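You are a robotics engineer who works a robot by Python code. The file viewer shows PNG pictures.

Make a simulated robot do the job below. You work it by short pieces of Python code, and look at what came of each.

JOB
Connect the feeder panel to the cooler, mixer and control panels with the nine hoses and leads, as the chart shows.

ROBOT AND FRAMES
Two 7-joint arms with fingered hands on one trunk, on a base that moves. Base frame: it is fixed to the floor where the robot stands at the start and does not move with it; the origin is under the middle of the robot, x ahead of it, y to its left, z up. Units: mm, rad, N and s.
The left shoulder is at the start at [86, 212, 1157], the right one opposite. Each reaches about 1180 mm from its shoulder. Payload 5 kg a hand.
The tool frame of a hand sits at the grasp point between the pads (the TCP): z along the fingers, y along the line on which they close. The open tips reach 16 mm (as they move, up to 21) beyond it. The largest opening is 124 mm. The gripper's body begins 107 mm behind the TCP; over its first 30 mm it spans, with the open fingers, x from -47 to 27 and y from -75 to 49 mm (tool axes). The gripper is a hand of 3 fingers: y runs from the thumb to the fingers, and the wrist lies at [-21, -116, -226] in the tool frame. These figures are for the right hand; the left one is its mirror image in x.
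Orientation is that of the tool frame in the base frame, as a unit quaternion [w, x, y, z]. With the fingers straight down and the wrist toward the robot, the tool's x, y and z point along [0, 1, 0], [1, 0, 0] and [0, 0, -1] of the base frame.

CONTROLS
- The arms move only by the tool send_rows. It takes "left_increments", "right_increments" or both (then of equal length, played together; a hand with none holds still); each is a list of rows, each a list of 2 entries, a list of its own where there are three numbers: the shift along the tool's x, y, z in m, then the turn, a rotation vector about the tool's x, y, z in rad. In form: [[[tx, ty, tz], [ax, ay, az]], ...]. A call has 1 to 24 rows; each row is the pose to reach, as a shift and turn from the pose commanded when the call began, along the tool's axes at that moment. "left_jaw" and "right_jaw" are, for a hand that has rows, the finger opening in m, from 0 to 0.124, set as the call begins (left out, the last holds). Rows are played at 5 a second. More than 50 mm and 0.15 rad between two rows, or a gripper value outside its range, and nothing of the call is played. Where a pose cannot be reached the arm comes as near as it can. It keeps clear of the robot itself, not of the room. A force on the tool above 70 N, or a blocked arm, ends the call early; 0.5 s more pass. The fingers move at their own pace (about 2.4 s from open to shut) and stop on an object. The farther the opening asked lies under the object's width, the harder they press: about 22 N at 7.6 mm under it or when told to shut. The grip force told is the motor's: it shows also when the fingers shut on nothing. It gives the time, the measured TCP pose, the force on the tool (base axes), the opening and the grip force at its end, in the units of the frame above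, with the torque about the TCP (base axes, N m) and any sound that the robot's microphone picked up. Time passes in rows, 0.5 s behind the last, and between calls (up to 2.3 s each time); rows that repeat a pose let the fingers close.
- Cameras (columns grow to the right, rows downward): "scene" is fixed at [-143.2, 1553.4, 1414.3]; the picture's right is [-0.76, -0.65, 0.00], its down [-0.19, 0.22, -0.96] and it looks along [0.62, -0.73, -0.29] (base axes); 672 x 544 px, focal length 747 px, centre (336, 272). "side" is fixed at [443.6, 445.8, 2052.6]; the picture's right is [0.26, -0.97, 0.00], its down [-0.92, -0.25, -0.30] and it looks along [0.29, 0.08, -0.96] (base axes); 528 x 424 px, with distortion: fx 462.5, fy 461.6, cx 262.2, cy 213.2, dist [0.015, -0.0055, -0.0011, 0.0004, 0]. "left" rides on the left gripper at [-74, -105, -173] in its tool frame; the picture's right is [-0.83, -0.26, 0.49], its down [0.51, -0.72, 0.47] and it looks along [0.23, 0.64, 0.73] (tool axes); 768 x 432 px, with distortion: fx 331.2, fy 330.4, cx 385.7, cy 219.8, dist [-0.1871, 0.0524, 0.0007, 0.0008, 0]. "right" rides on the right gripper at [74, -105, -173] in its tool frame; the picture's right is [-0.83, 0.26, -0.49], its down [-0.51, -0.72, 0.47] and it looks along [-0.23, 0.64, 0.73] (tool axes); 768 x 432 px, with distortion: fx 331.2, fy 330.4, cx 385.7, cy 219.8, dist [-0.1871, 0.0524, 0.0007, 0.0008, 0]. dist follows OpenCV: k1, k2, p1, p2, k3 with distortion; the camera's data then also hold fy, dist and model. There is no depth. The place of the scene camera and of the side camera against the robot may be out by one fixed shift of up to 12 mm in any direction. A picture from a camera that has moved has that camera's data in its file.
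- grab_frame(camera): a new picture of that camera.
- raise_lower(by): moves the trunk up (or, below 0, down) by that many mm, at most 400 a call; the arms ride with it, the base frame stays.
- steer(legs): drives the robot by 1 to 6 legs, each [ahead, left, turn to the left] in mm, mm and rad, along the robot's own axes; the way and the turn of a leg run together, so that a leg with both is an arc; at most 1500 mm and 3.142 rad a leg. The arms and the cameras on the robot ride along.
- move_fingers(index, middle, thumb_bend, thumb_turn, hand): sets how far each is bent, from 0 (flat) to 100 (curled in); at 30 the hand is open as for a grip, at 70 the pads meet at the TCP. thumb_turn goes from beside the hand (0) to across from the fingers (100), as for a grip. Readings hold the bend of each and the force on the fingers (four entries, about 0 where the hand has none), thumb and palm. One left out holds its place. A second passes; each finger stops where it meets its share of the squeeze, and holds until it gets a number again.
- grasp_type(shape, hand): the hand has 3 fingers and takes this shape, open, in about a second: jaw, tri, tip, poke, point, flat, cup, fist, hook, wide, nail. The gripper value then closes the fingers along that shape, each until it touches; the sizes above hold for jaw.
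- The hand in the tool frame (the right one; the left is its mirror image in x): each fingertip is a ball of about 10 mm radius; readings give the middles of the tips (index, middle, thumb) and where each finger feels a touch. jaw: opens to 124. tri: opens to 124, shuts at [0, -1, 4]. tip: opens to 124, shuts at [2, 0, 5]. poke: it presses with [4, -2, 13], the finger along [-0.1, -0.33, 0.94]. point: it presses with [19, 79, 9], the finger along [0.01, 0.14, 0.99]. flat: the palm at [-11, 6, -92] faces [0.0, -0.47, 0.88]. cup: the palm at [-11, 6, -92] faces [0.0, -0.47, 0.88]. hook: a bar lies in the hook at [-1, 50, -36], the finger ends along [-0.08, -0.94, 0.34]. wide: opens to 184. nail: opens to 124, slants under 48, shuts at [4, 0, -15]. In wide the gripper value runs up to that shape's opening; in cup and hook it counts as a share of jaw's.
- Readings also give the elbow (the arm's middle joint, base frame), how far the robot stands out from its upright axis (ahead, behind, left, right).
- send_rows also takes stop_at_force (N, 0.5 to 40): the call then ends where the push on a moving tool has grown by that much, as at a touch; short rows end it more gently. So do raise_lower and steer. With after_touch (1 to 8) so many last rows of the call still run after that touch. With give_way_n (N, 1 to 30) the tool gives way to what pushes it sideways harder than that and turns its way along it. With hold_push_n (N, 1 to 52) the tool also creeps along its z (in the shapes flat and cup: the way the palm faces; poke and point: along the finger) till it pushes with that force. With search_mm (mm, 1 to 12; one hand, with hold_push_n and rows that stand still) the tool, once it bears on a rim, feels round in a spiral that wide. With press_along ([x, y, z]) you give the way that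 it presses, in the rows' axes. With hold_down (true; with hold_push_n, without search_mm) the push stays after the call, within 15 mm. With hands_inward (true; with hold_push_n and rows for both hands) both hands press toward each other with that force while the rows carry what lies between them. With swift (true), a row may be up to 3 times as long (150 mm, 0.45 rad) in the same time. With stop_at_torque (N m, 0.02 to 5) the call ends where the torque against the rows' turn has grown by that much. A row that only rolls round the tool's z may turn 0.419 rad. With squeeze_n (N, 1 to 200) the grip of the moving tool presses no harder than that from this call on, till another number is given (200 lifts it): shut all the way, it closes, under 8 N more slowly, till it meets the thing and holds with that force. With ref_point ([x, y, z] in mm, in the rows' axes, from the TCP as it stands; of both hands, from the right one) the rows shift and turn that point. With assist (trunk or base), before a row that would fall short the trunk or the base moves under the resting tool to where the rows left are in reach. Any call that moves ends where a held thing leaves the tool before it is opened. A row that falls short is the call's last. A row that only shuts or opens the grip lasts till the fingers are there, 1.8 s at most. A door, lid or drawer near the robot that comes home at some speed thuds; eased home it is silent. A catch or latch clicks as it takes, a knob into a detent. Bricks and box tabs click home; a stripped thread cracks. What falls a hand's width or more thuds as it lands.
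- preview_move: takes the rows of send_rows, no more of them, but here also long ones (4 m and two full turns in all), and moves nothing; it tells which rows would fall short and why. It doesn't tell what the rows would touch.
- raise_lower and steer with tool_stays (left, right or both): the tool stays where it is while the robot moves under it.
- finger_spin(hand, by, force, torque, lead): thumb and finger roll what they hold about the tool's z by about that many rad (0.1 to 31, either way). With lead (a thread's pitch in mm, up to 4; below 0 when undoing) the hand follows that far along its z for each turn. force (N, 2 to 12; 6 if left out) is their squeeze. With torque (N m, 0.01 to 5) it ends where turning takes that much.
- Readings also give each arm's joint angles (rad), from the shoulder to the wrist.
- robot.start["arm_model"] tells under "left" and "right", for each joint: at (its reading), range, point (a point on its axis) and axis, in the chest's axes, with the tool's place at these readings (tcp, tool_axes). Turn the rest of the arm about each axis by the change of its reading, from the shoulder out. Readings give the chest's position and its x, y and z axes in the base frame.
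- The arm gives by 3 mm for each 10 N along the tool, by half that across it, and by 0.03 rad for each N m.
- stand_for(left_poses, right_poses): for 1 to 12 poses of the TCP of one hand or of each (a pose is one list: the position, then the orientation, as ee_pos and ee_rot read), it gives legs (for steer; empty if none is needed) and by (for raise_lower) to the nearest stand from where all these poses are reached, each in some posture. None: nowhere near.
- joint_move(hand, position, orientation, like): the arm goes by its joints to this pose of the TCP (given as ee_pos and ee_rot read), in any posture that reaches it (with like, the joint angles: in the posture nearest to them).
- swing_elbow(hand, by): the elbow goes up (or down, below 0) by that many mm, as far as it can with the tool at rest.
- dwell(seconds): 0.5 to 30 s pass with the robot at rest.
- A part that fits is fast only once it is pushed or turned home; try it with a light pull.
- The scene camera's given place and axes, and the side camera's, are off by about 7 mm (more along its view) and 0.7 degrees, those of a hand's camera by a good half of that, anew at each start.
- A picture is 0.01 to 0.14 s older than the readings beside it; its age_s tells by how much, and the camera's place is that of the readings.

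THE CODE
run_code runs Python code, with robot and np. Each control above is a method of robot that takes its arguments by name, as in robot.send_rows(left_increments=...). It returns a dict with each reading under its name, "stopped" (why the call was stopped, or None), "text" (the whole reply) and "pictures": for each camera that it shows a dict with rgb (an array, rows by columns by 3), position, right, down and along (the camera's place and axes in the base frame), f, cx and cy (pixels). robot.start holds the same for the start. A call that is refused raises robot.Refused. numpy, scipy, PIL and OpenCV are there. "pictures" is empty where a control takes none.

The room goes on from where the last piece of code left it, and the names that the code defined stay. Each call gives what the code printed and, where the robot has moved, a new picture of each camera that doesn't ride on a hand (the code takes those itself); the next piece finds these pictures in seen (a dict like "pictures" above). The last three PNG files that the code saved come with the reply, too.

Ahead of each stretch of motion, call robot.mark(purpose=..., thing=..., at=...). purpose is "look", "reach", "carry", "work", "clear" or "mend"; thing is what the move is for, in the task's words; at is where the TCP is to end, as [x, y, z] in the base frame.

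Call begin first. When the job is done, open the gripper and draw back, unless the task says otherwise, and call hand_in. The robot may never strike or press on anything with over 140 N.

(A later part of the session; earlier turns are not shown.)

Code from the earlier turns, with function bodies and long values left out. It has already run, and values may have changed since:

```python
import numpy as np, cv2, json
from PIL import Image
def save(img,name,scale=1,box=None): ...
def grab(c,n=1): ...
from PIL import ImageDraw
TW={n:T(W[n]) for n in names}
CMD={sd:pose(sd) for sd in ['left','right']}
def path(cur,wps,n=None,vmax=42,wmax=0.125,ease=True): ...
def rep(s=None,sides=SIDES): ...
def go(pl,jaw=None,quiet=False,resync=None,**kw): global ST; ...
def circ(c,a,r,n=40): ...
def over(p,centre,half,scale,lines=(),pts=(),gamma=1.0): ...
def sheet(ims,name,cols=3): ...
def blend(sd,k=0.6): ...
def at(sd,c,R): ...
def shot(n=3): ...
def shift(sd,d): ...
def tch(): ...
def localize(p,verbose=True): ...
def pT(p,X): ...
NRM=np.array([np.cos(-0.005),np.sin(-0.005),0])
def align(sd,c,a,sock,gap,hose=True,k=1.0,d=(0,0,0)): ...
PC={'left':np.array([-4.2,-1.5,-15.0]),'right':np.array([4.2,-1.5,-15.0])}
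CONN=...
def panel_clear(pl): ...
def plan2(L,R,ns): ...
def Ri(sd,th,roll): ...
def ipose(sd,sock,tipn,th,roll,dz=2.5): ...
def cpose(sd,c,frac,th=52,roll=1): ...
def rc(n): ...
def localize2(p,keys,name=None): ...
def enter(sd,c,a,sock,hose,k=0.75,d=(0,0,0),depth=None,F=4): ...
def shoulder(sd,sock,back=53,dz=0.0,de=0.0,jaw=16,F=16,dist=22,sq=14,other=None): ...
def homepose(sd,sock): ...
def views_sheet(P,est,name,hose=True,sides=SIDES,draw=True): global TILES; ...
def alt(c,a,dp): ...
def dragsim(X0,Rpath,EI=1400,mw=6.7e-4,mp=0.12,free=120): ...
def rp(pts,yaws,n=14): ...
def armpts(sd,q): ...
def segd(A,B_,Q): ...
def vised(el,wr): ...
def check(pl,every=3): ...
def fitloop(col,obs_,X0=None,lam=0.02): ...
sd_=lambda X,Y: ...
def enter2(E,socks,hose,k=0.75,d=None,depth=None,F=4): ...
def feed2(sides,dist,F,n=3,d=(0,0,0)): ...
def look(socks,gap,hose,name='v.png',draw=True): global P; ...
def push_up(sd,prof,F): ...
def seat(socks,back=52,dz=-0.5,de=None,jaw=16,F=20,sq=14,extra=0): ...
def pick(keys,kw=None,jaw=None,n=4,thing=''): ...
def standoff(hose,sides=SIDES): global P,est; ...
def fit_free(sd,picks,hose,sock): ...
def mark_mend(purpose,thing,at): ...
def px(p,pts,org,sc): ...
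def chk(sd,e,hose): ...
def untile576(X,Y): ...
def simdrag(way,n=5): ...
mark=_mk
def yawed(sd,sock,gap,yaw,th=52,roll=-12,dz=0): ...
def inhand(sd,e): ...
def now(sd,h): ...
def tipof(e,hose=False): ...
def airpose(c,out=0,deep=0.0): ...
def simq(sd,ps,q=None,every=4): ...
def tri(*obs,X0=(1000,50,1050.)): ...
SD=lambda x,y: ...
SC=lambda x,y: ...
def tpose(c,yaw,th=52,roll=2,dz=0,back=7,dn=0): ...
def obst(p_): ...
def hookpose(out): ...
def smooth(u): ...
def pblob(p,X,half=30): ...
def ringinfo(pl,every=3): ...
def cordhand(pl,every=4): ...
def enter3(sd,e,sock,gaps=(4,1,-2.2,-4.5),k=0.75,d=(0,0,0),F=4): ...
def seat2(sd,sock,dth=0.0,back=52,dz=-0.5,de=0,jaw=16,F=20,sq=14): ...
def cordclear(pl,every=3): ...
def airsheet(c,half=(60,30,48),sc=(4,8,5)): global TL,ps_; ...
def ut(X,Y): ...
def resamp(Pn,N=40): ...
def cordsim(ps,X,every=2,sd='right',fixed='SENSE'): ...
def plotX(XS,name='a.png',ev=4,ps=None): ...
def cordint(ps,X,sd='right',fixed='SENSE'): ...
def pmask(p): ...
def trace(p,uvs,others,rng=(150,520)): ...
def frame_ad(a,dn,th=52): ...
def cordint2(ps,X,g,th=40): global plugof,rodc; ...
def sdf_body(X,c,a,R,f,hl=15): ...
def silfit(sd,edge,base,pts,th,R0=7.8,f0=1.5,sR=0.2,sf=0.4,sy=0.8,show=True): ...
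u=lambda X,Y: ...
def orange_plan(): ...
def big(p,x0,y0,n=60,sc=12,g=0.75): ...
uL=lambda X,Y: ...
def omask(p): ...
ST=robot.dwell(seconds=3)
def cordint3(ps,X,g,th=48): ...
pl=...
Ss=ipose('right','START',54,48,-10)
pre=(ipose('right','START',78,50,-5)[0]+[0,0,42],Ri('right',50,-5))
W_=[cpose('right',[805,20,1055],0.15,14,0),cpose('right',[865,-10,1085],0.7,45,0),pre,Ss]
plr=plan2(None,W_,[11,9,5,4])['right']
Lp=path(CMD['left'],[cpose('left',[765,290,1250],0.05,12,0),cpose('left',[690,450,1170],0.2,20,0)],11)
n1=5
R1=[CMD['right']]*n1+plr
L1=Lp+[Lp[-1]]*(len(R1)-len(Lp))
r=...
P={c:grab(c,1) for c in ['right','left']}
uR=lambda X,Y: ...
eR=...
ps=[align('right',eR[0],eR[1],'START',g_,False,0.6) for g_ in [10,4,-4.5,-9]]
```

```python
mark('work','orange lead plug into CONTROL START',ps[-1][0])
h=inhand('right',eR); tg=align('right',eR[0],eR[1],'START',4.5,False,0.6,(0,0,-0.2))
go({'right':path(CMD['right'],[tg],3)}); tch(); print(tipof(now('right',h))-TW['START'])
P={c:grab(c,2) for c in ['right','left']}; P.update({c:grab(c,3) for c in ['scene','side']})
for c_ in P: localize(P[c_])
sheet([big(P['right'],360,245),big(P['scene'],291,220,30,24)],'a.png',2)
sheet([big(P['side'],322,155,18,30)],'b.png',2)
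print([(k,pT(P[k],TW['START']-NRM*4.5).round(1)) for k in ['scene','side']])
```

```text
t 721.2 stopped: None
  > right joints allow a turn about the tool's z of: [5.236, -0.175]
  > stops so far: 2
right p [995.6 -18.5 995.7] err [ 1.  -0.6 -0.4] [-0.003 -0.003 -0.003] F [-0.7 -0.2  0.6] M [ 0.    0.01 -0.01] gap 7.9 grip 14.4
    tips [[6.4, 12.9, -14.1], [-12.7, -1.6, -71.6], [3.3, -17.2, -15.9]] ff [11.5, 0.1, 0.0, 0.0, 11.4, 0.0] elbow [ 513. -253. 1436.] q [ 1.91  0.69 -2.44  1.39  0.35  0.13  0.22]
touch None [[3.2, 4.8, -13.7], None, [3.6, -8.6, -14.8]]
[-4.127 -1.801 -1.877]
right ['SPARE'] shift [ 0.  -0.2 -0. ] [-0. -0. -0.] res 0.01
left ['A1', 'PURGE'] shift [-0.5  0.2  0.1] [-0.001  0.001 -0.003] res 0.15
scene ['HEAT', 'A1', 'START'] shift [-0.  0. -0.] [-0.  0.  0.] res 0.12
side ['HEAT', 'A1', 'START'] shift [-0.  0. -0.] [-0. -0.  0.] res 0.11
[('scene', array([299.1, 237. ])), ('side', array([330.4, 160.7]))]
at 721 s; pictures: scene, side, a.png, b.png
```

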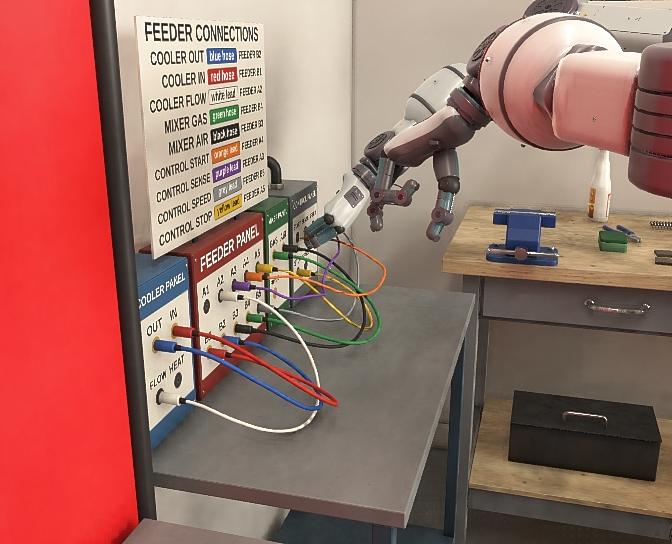

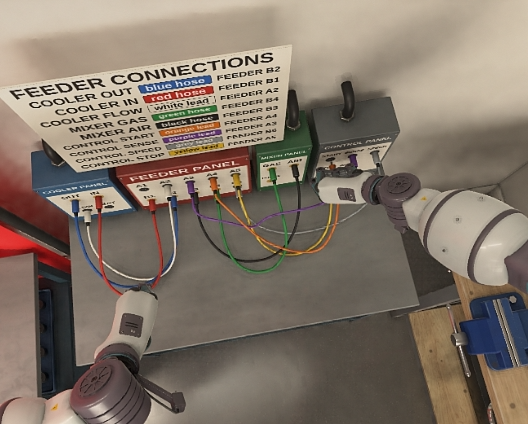

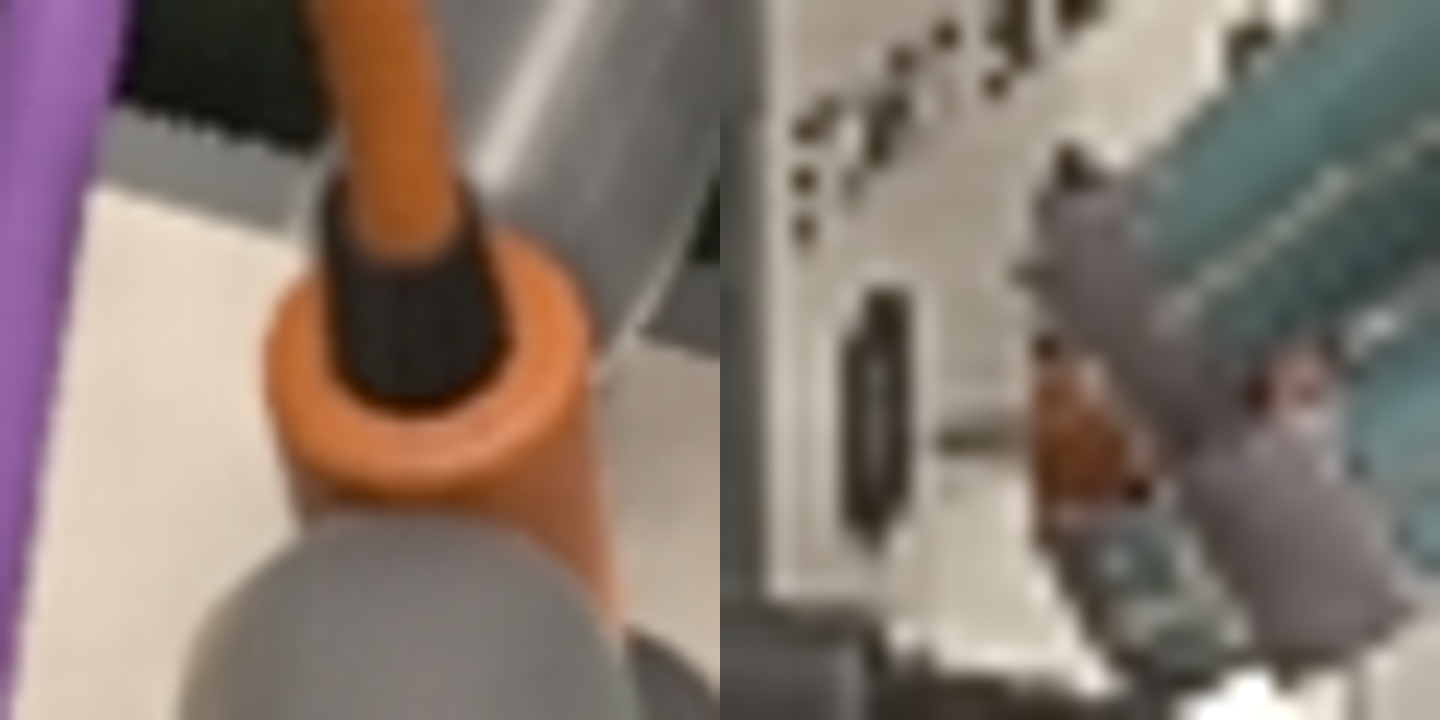

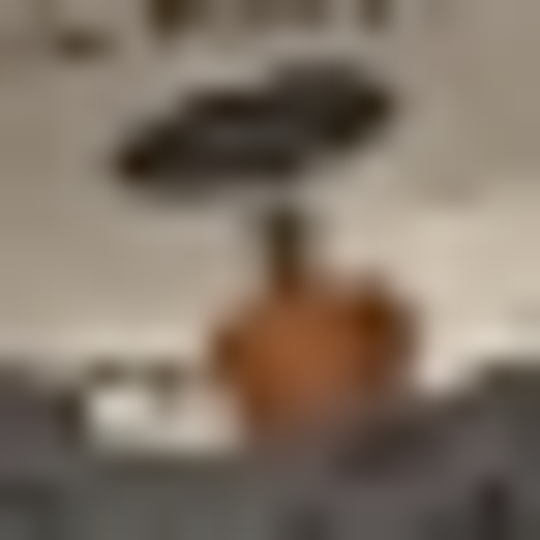

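```python
eR=silfit2('right',[uR(*q) for q in [(303,530),(280,440),(264,360),(272,305),(305,267),(505,227),(557,257),(591,320),(605,450),(618,560),(626,620)]],[uR(*q) for q in [(333,370),(365,403),(420,413),(477,393),(512,342)]],
   [('sr',P['right'],np.array(uR(402,217)),0.9),('tip',P['side'],np.array([330.8,161.3]),np.array([0.3,0.7])),('front',P['side'],np.array([331.7,165.2]),np.array([0.3,0.5])),('tip',P['scene'],np.array([299.5,237.7]),0.4),('front',P['scene'],np.array([304.3,237.8]),0.5)],50,f0=1.1,sR=0.1,sf=0.2,sy=1.2)
off=tipof(eR)-TW['START']; print(off)
assert np.abs(off[1:]).max()<2.6
h=inhand('right',eR)
ok=enter3('right',eR,'START',gaps=(2.5,0,-2.3,-4.5),k=0.4); print(ok, tipof(now('right',h))-TW['START'])
look({'right':'START'},-4.5,False)
```

```text
c [ 983.5  -18.4 1001.2] yaw,pitch [-0.5 -1.7] ± [0.9 0.6] R,f,rb [7.79 1.09 4.41] tip [1011.   -18.6 1000.4] 
  res [-0.6 -0.3 -0.3  0.7 -0.5 -0.4  0.7  0.8  0.1 -0.2 -0.1  0.7  0.6 -0.2 -0.6 -0.7 -0.2 -0.6 -0.4 -0.5  0.2  0.6 -0.6 -0.4  0.9 -0.1  0.8  0.2 -0.1 -0.1 -0.6]
[-4.702 -0.843 -1.393]
t 722.5 stopped: None
  > right joints allow a turn about the tool's z of: [5.236, -0.175]
  > stops so far: 2
right p [1003.   -15.6  997.7] err [-0.9  1.6  0.4] [ 0.003  0.001 -0.005] F [-3.7  0.6 -1. ] M [ 0.05 -0.01 -0.01] gap 7.5 grip 14.2
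    tips [[6.4, 12.9, -14.1], [-12.7, -1.6, -71.6], [4.4, -17.4, -16.2]] ff [12.6, 0.0, 0.1, 0.0, 11.9, 0.1] elbow [ 511. -246. 1433.] q [ 1.9   0.68 -2.43  1.37  0.35  0.14  0.22]
right planned 9.3 went 7.4 touch [[2.3, 5.0, -10.5], None, [1.0, -9.5, -10.5]]
False [2.676 2.107 0.725]
at 722 s; pictures: scene, side, v.png
```

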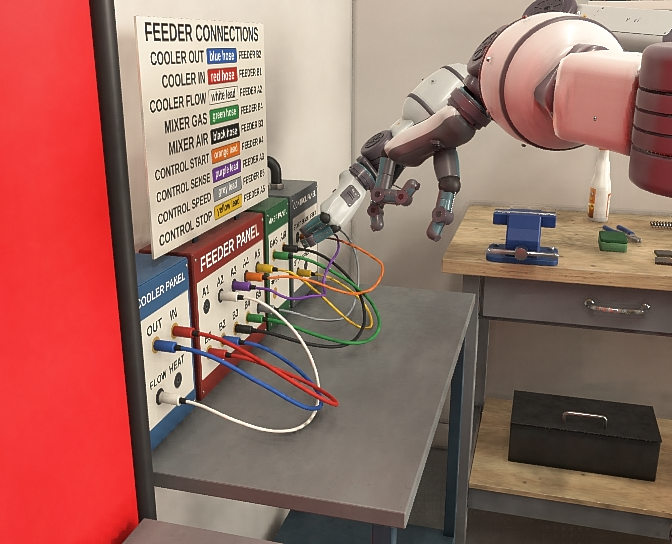

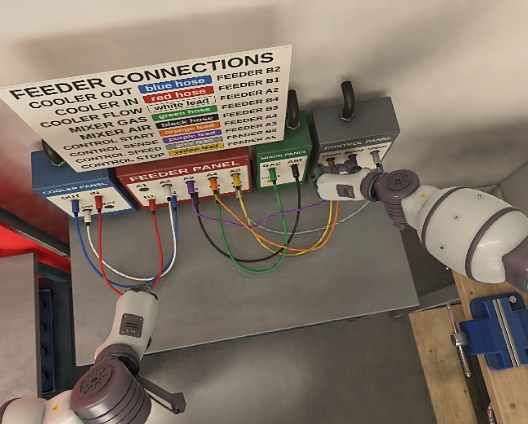

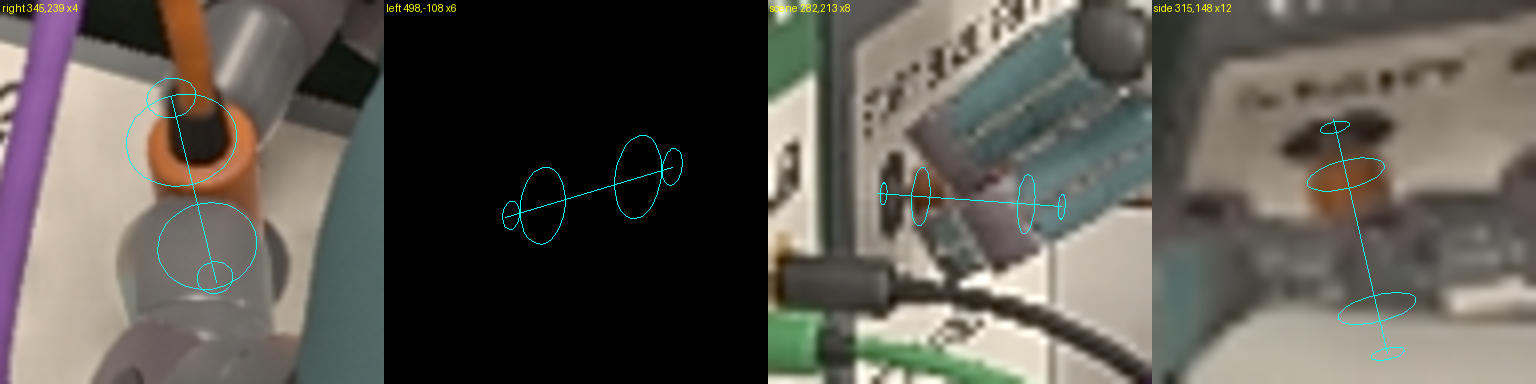

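```python
P={c:grab(c,2) for c in ['right','left']}; P.update({c:grab(c,3) for c in ['scene','side']})
for c_ in P: localize(P[c_])
sheet([big(P['right'],362,245),big(P['scene'],291,220,30,24)],'a.png',2)
sheet([big(P['side'],322,153,18,30)],'b.png',2)
print([(k,pT(P[k],TW['START']-NRM*8).round(1)) for k in ['scene','side']])
```

```text
right ['SPARE'] shift [ 0.2 -0.1  0.3] [-0.001  0.    -0.   ] res 0.01
left ['A1', 'PURGE'] shift [-0.3  0.2 -0. ] [-0.001  0.001 -0.002] res 0.11
scene ['HEAT', 'A1'] shift [-0. -0. -0.] [-0.  0.  0.] res 0.09
side ['HEAT', 'A1'] shift [-0.  0.  0.] [-0. -0. -0.] res 0.08
[('scene', array([300.6, 237.1])), ('side', array([330.7, 162.1]))]
at 722 s; pictures: a.png, b.png
```

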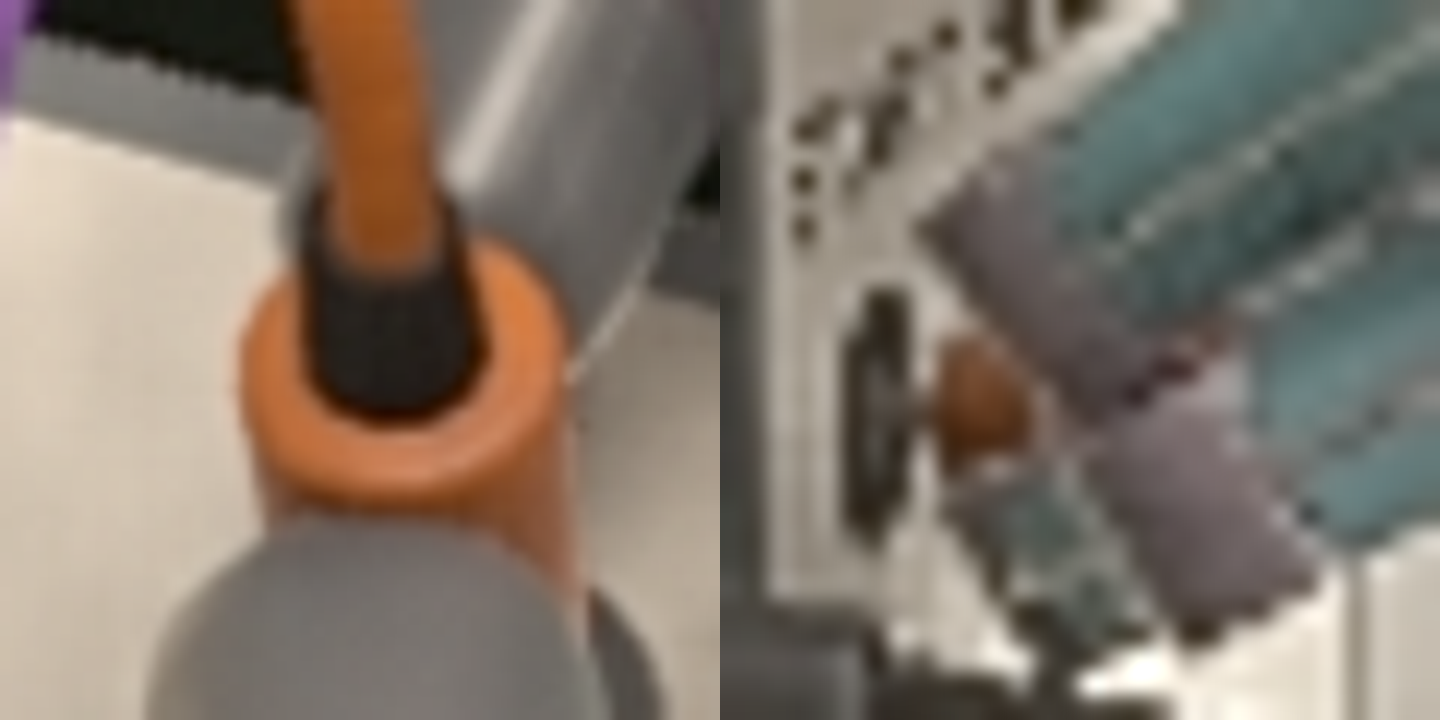

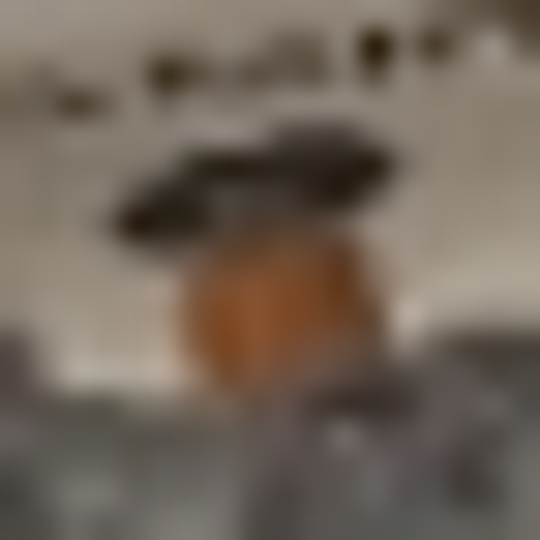

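```python
r=feed2(['right'],5.5,8,d=(0,0,-1.2))
look({'right':'START'},-9,False)
```

```text
t 723.4 stopped: None
  > right joints allow a turn about the tool's z of: [5.236, -0.175]
  > stops so far: 2
right p [1006.5  -16.6  998. ] err [-2.9  0.5  1.9] [ 0.002 -0.001 -0.003] F [-6.1  1.5 -0.3] M [ 0.   -0.01  0.  ] gap 8.4 grip 14.3
    tips [[6.4, 11.8, -14.6], [-12.7, -1.6, -71.6], [4.4, -17.4, -16.2]] ff [14.1, 0.1, 0.0, 0.1, 12.8, 0.0] elbow [ 514. -245. 1430.] q [ 1.89  0.67 -2.43  1.35  0.35  0.15  0.22]
right moved [ 3.5 -1.   0.3] touch [[2.4, 4.8, -10.2], None, [2.0, -9.9, -10.5]]
[]
at 724 s; pictures: scene, side, v.png
```

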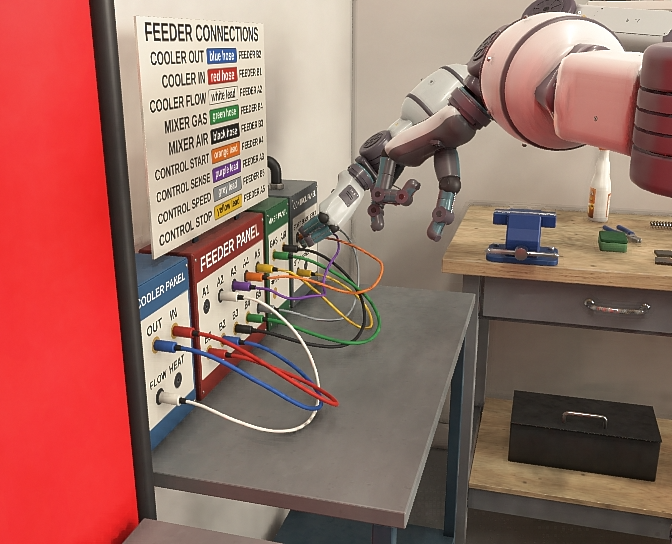

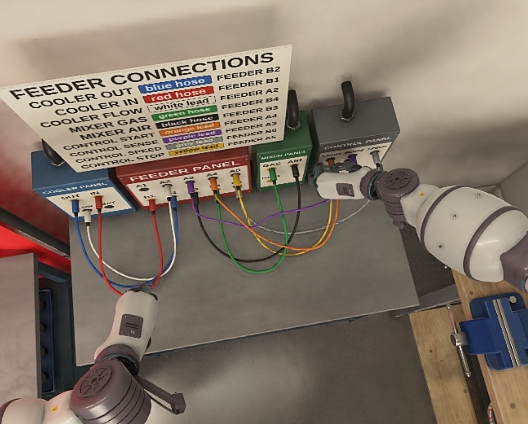

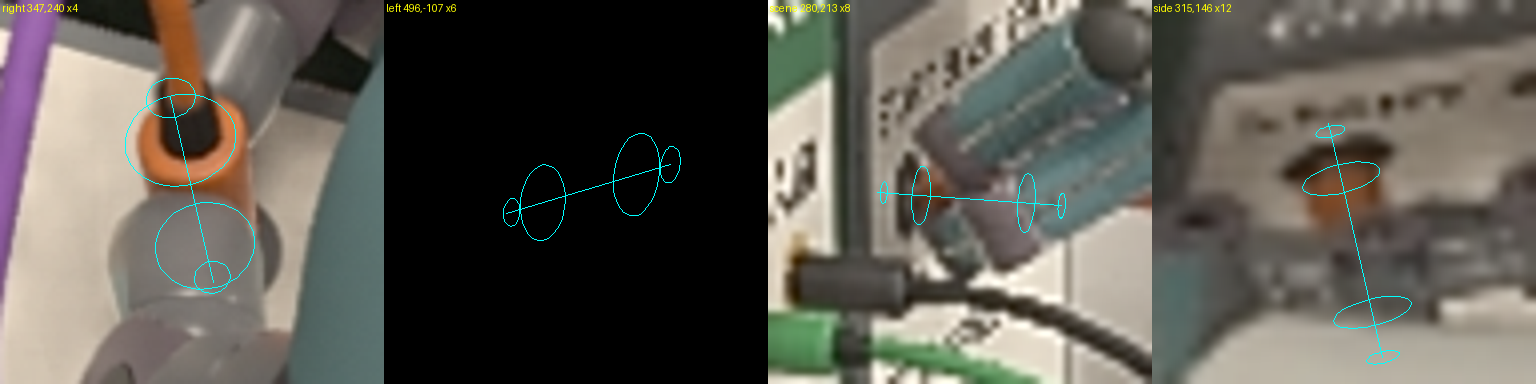

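```python
blend('right',0.6)
ok=seat2('right','START',dth=0.0,de=0.4); print(ok)
look({'right':'START'},-12.5,False)
```

```text
right pinch [ 992.2  -17.  1004.4] shift [-28.5   0.4  -3.1]
rows 4 hand-hand 421 vise 288 {'right': ('elbow lowest', [508.0, -251.0, 1431.0], [1.9, 0.72, -2.41, 1.45, 0.34, 0.1, 0.19])} 
{'right': {'panel': 13.9, 'table': 135.9, 'post': 692, 'purple': (-1, 'tIP', 24)}}
[ 968.   -16.7 1000.9] [ 0.77 -0.11 -0.62]
t 728.4 stopped: stopped in row 7 (right hand): the force on the tool changed by as much as was asked; the commanded pose now lies on the row's line, as far along as the tool got
  > right joints allow a turn about the tool's z of: [5.236, -0.175]
  > heard: snap
  > stops so far: 2
  > stopped in row 7 (right hand): the force on the tool changed by as much as was asked; the commanded pose now lies on the row's line, as far along as the tool got
right p [990.2 -16.4 994.5] err [-11.9   0.1  -3.6] [ 0.001 -0.001 -0.003] F [-8.7 -0.1 -1. ] M [ 0.   -0.07 -0.03] gap 0.2 grip 14.3
    tips [[6.9, 5.5, -14.7], [-11.7, -3.4, -70.7], [5.3, -10.1, -17.6]] ff [0.0, 0.1, 0.0, 0.0, 1.8, 0.0] elbow [ 507. -257. 1431.] q [ 1.89  0.7  -2.41  1.41  0.34  0.12  0.21]
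right ['heard: snap'] [7.9 0.  0. ]
True
at 729 s; pictures: scene, side, v.png
```

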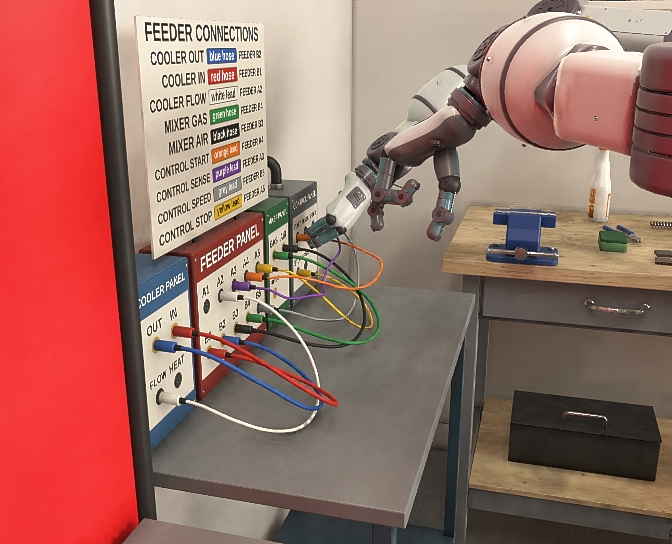

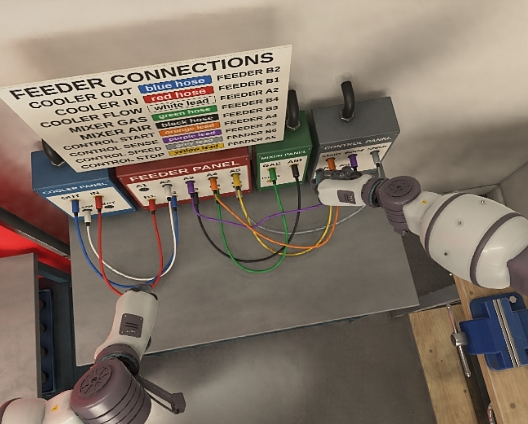

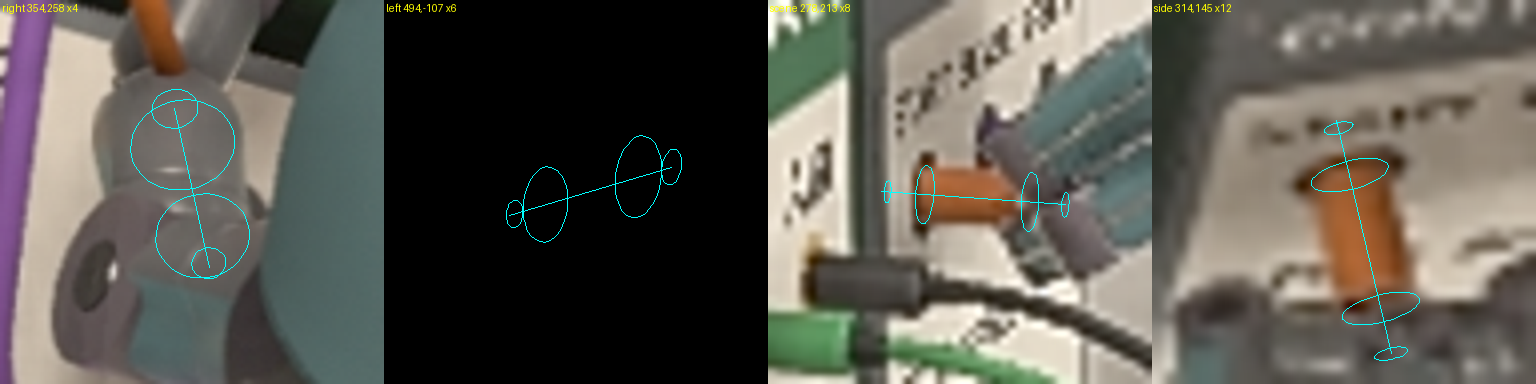

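```python
c0=CMD['right'][0]+CMD['right'][1]@PC['right']
Rw_=[at('right',c0+[-14,0,2],CMD['right'][1]),at('right',c0+[-46,-6,50],cpose('right',[0,0,0],0.95,52,-2)[1]),cpose('right',[700,-40,1130],0.7,50,0)]
pl=plan2(None,Rw_,[3,3,8]); assert check(pl); panel_clear(pl)
mark('clear','orange lead plug at CONTROL START',Rw_[-1][0])
r=go({'right':pl['right'][:6]},jaw=24)
if not r['stopped'] and np.linalg.norm(ST['right_wrist_force'])<2.5:
    r=go({'right':pl['right'][6:]},jaw=70)
P=shot(3)
for c_ in P: localize(P[c_],False)
save(P['scene']['rgb'],'a.png',4,(125,10,425,450))
save(P['side']['rgb'],'b.png',4,(0,40,410,320))
sheet([Image.fromarray(P['left']['rgb']),Image.fromarray(P['right']['rgb'])],'c.png',1)
```

```text
right max step 40.5 0.069
rows 14 hand-hand 348 vise 283 {'right': ('elbow lowest', [276.0, -425.0, 1409.0], [2.03, 1.32, -2.2, 2.36, 0.36, -0.73, 0.26])} 
{'right': {'panel': 36.0, 'table': 138.1, 'post': 692}}
t 730.8 stopped: None
  > right joints allow a turn about the tool's z of: [5.061, -0.175]
  > stops so far: 2
right p [ 947.5  -23.6 1047.7] err [ 6.3 -0.9  1.1] [-0.002 -0.001  0.003] F [ 0.2 -0.2 -0.2] M [ 0.    0.01 -0.03] gap 24.7 grip 0.1
    tips [[3.7, 22.5, -14.2], [-13.3, -4.2, -57.1], [1.7, -23.6, -16.0]] ff [0.0, 0.0, 0.1, 0.1, 0.1, 0.0] elbow [ 450. -320. 1431.] q [ 1.92  0.88 -2.3   1.61  0.34  0.03  0.2 ]
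t 733.0 stopped: None
  > right joints allow a turn about the tool's z of: [1.745, -3.84]
  > stops so far: 2
right p [ 720.9  -47.2 1125.7] err [ 7.6 -2.1  2.1] [ 0.002 -0.004  0.002] F [-0.1  0.3  0. ] M [0. 0. 0.] gap 70.9 grip 0.0
    tips [[0.1, 45.1, 3.5], [-13.3, -4.2, -57.1], [-1.3, -46.1, 2.3]] ff [0.1, 0.1, 0.0, 0.0, 0.0, 0.0] elbow [ 275. -424. 1399.] q [ 1.99  1.33 -2.13  2.35  0.38 -0.72  0.22]
at 733 s; pictures: scene, side, a.png, b.png, c.png
```

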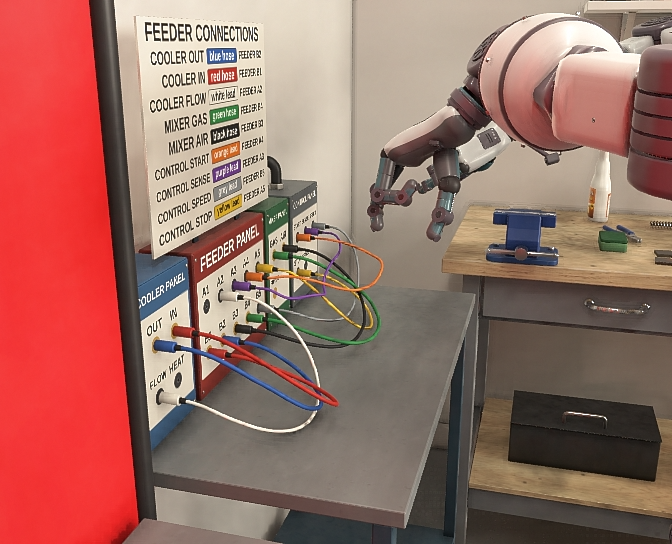

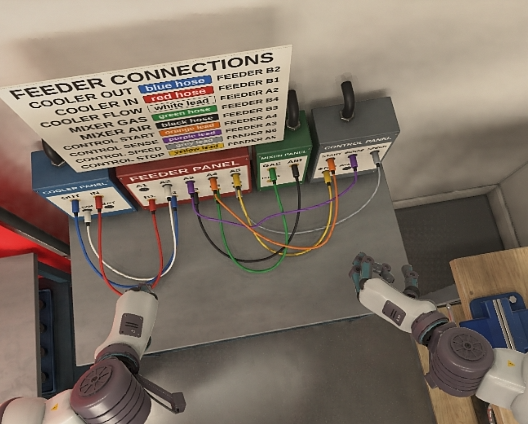

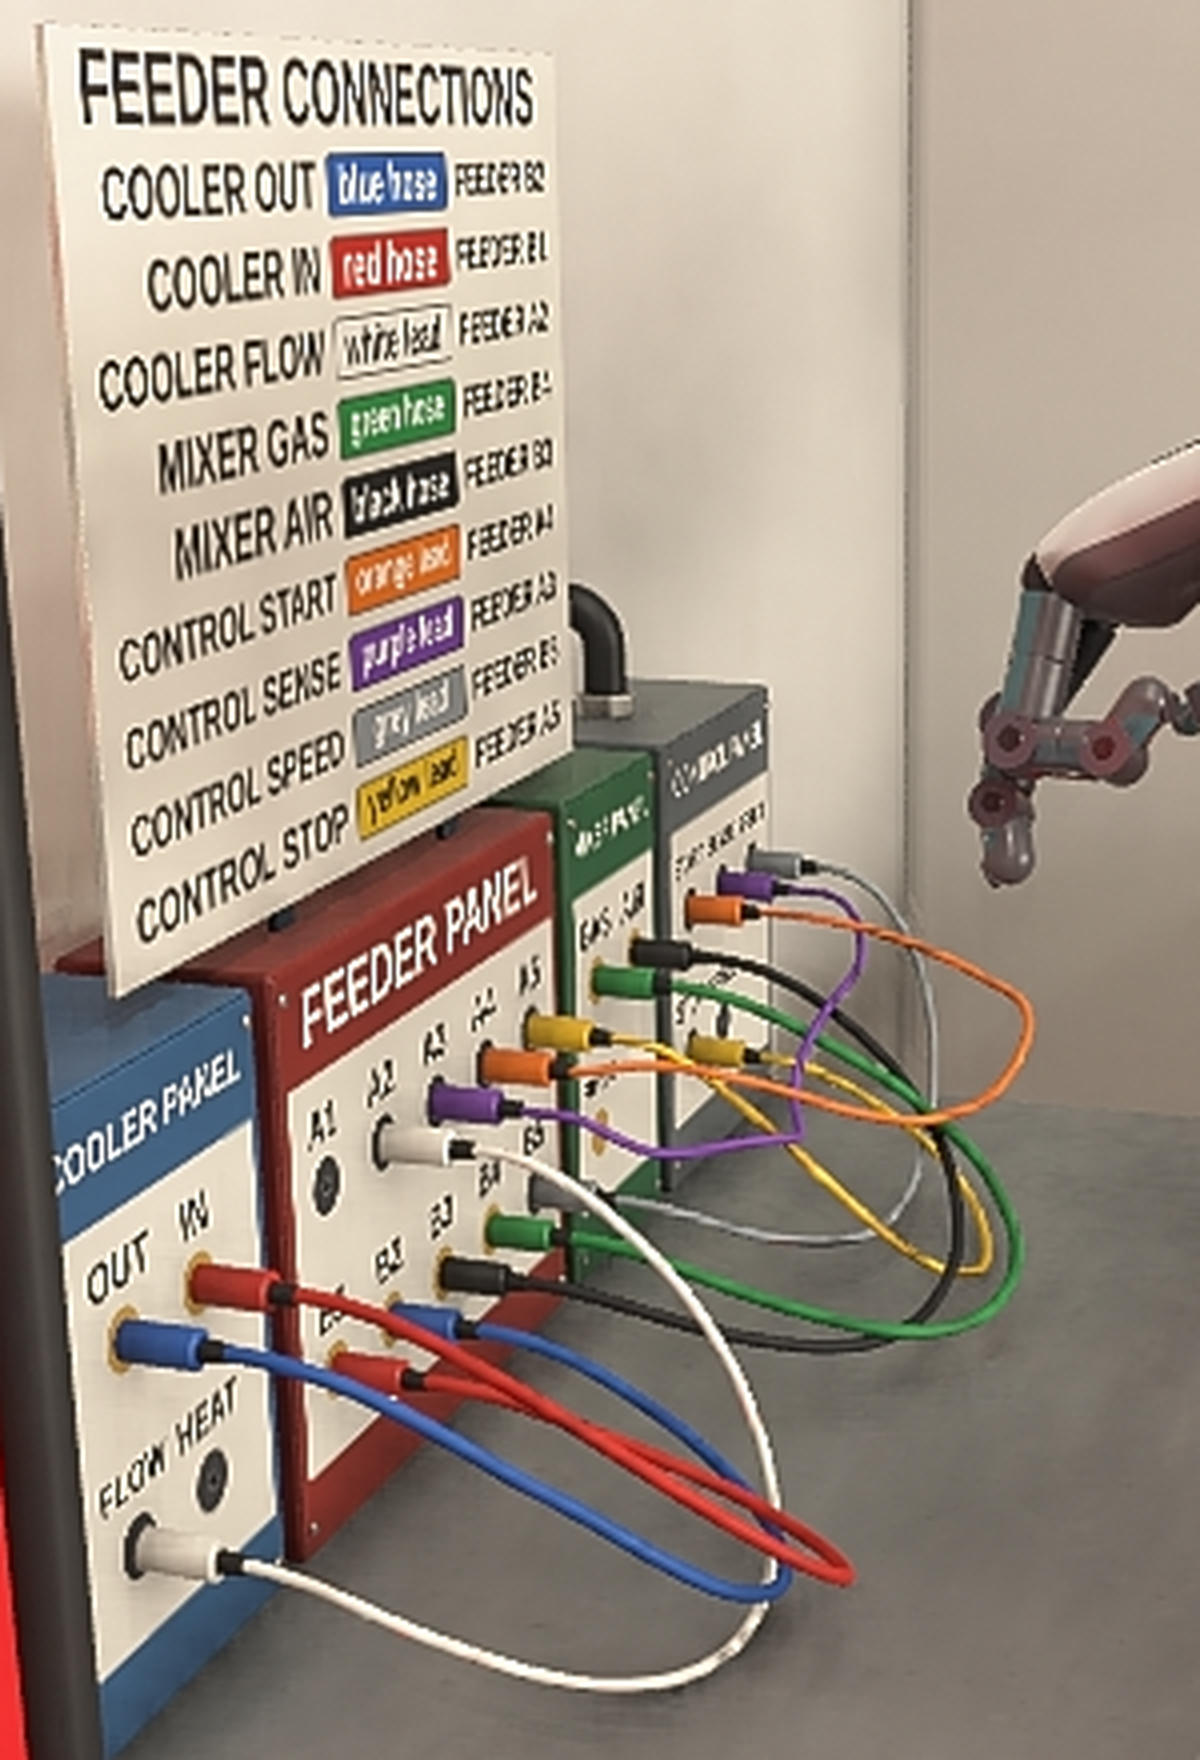

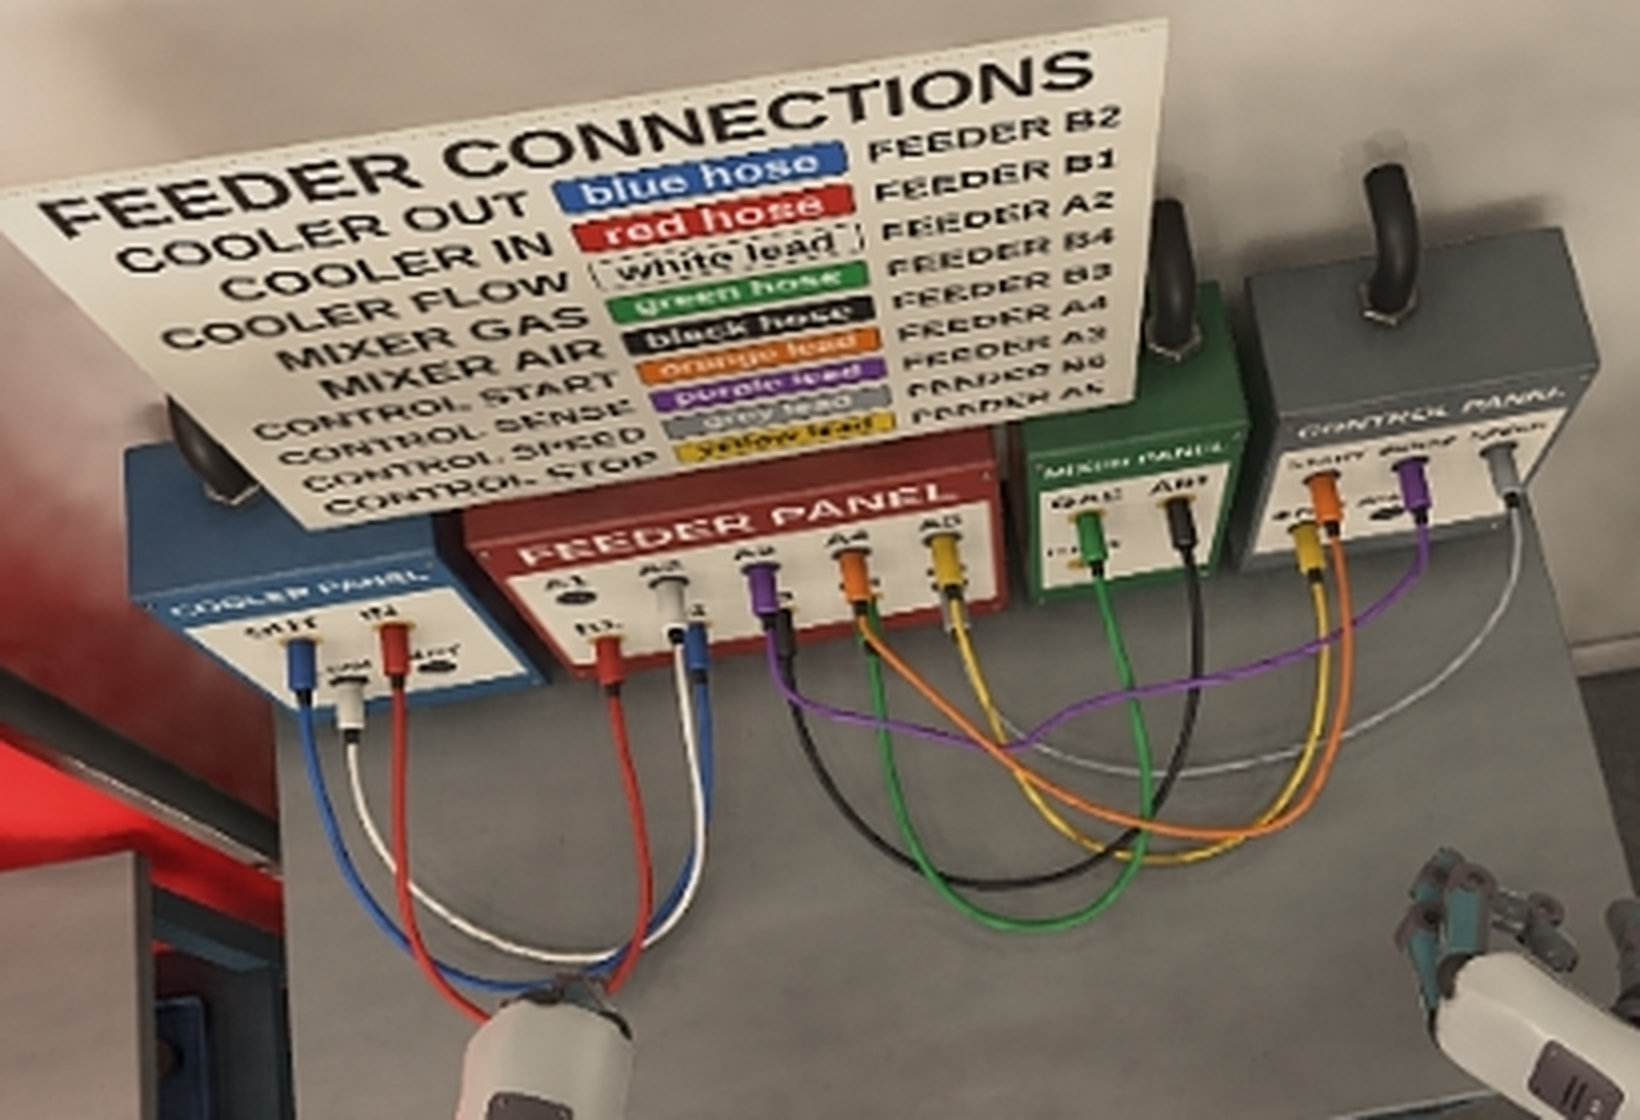

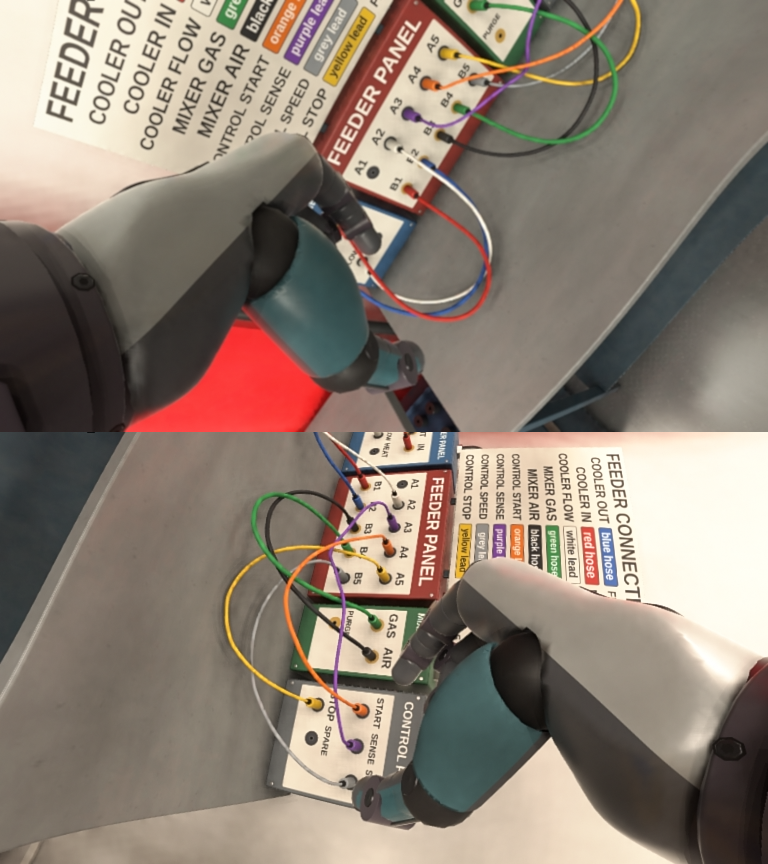

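```python
ST=robot.dwell(seconds=3); P=shot(4)
for c_ in P: localize(P[c_],False)
ims=[]
for col,(a_,b_) in CONN.items():
    for k in (a_,b_):
        c=TW[k]-NRM*15; L_=[circ(c+NRM*15,NRM,8),circ(c-NRM*15,NRM,8),circ(c-NRM*25,NRM,3.6)]
        im=over(P['scene'],c-NRM*4,22,6,L_,gamma=0.8); ImageDraw.Draw(im).text((4,245),col+' '+k,fill=(255,255,0)); ims.append(im)
sheet(ims,'a.png',6); rep()
```

```text
t 736.0 stopped: None
  > stops so far: 2
left p [ 696.8  458.3 1157.5] err [2.6 0.1 0.2] [-0.001 -0.001 -0.005] F [-0.2 -0.1  0.2] M [-0.    0.04  0.  ] gap 70.3 grip 0.0
    tips [[0.6, 44.0, 3.6], [12.5, -5.1, -57.3], [0.2, -46.2, 2.3]] ff [0.0, 0.0, 0.1, 0.0, 0.0, 0.0] elbow [ 396.  848. 1350.] q [ 1.59  1.02 -1.45  2.28  0.84 -1.47  0.83]
right p [ 720.8  -47.3 1126.1] err [ 7.5 -2.2  2.5] [ 0.002 -0.004  0.002] F [0.1 0.2 0.4] M [ 0.04  0.   -0.01] gap 70.9 grip 0.1
    tips [[0.1, 45.1, 3.5], [-13.3, -4.2, -57.1], [-1.3, -46.1, 2.3]] ff [0.1, 0.0, 0.0, 0.1, 0.1, 0.0] elbow [ 275. -424. 1399.] q [ 1.99  1.33 -2.13  2.34  0.38 -0.72  0.22]
at 736 s; pictures: scene, side, a.png
```

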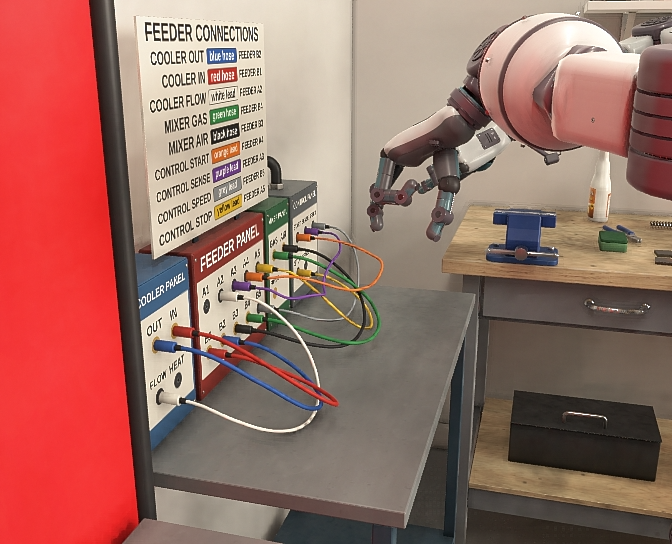

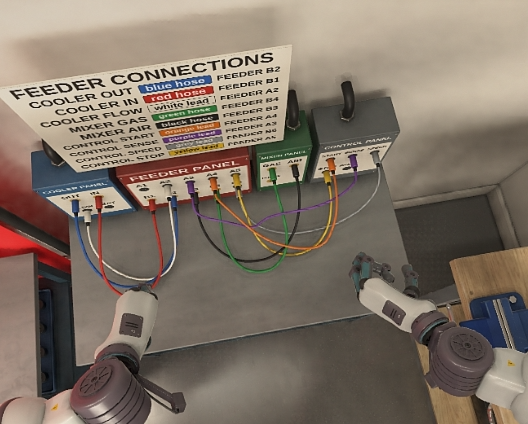

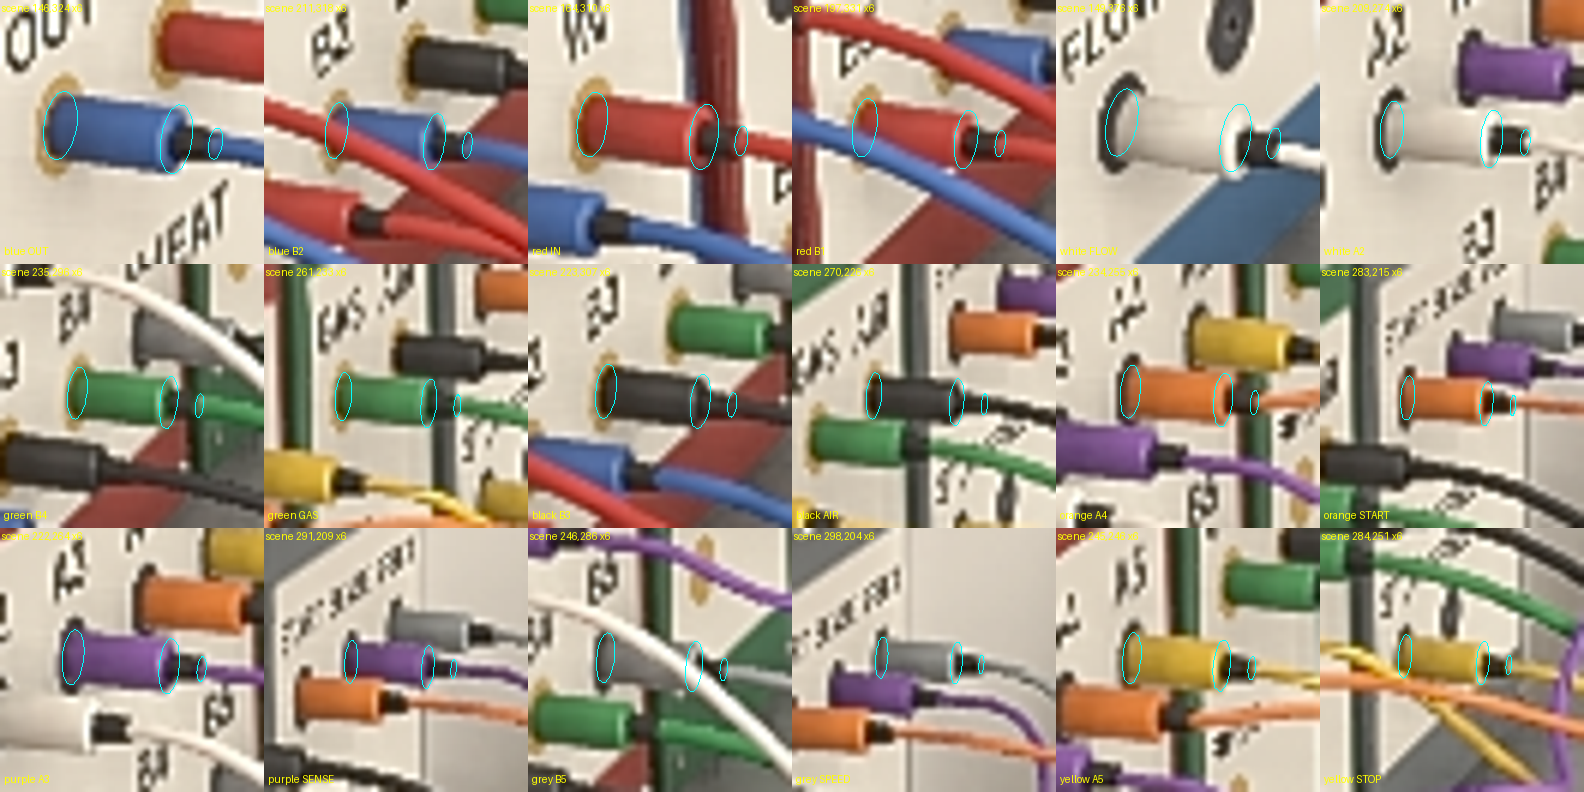

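Request:
hand_in()

```text
Handed in.
```

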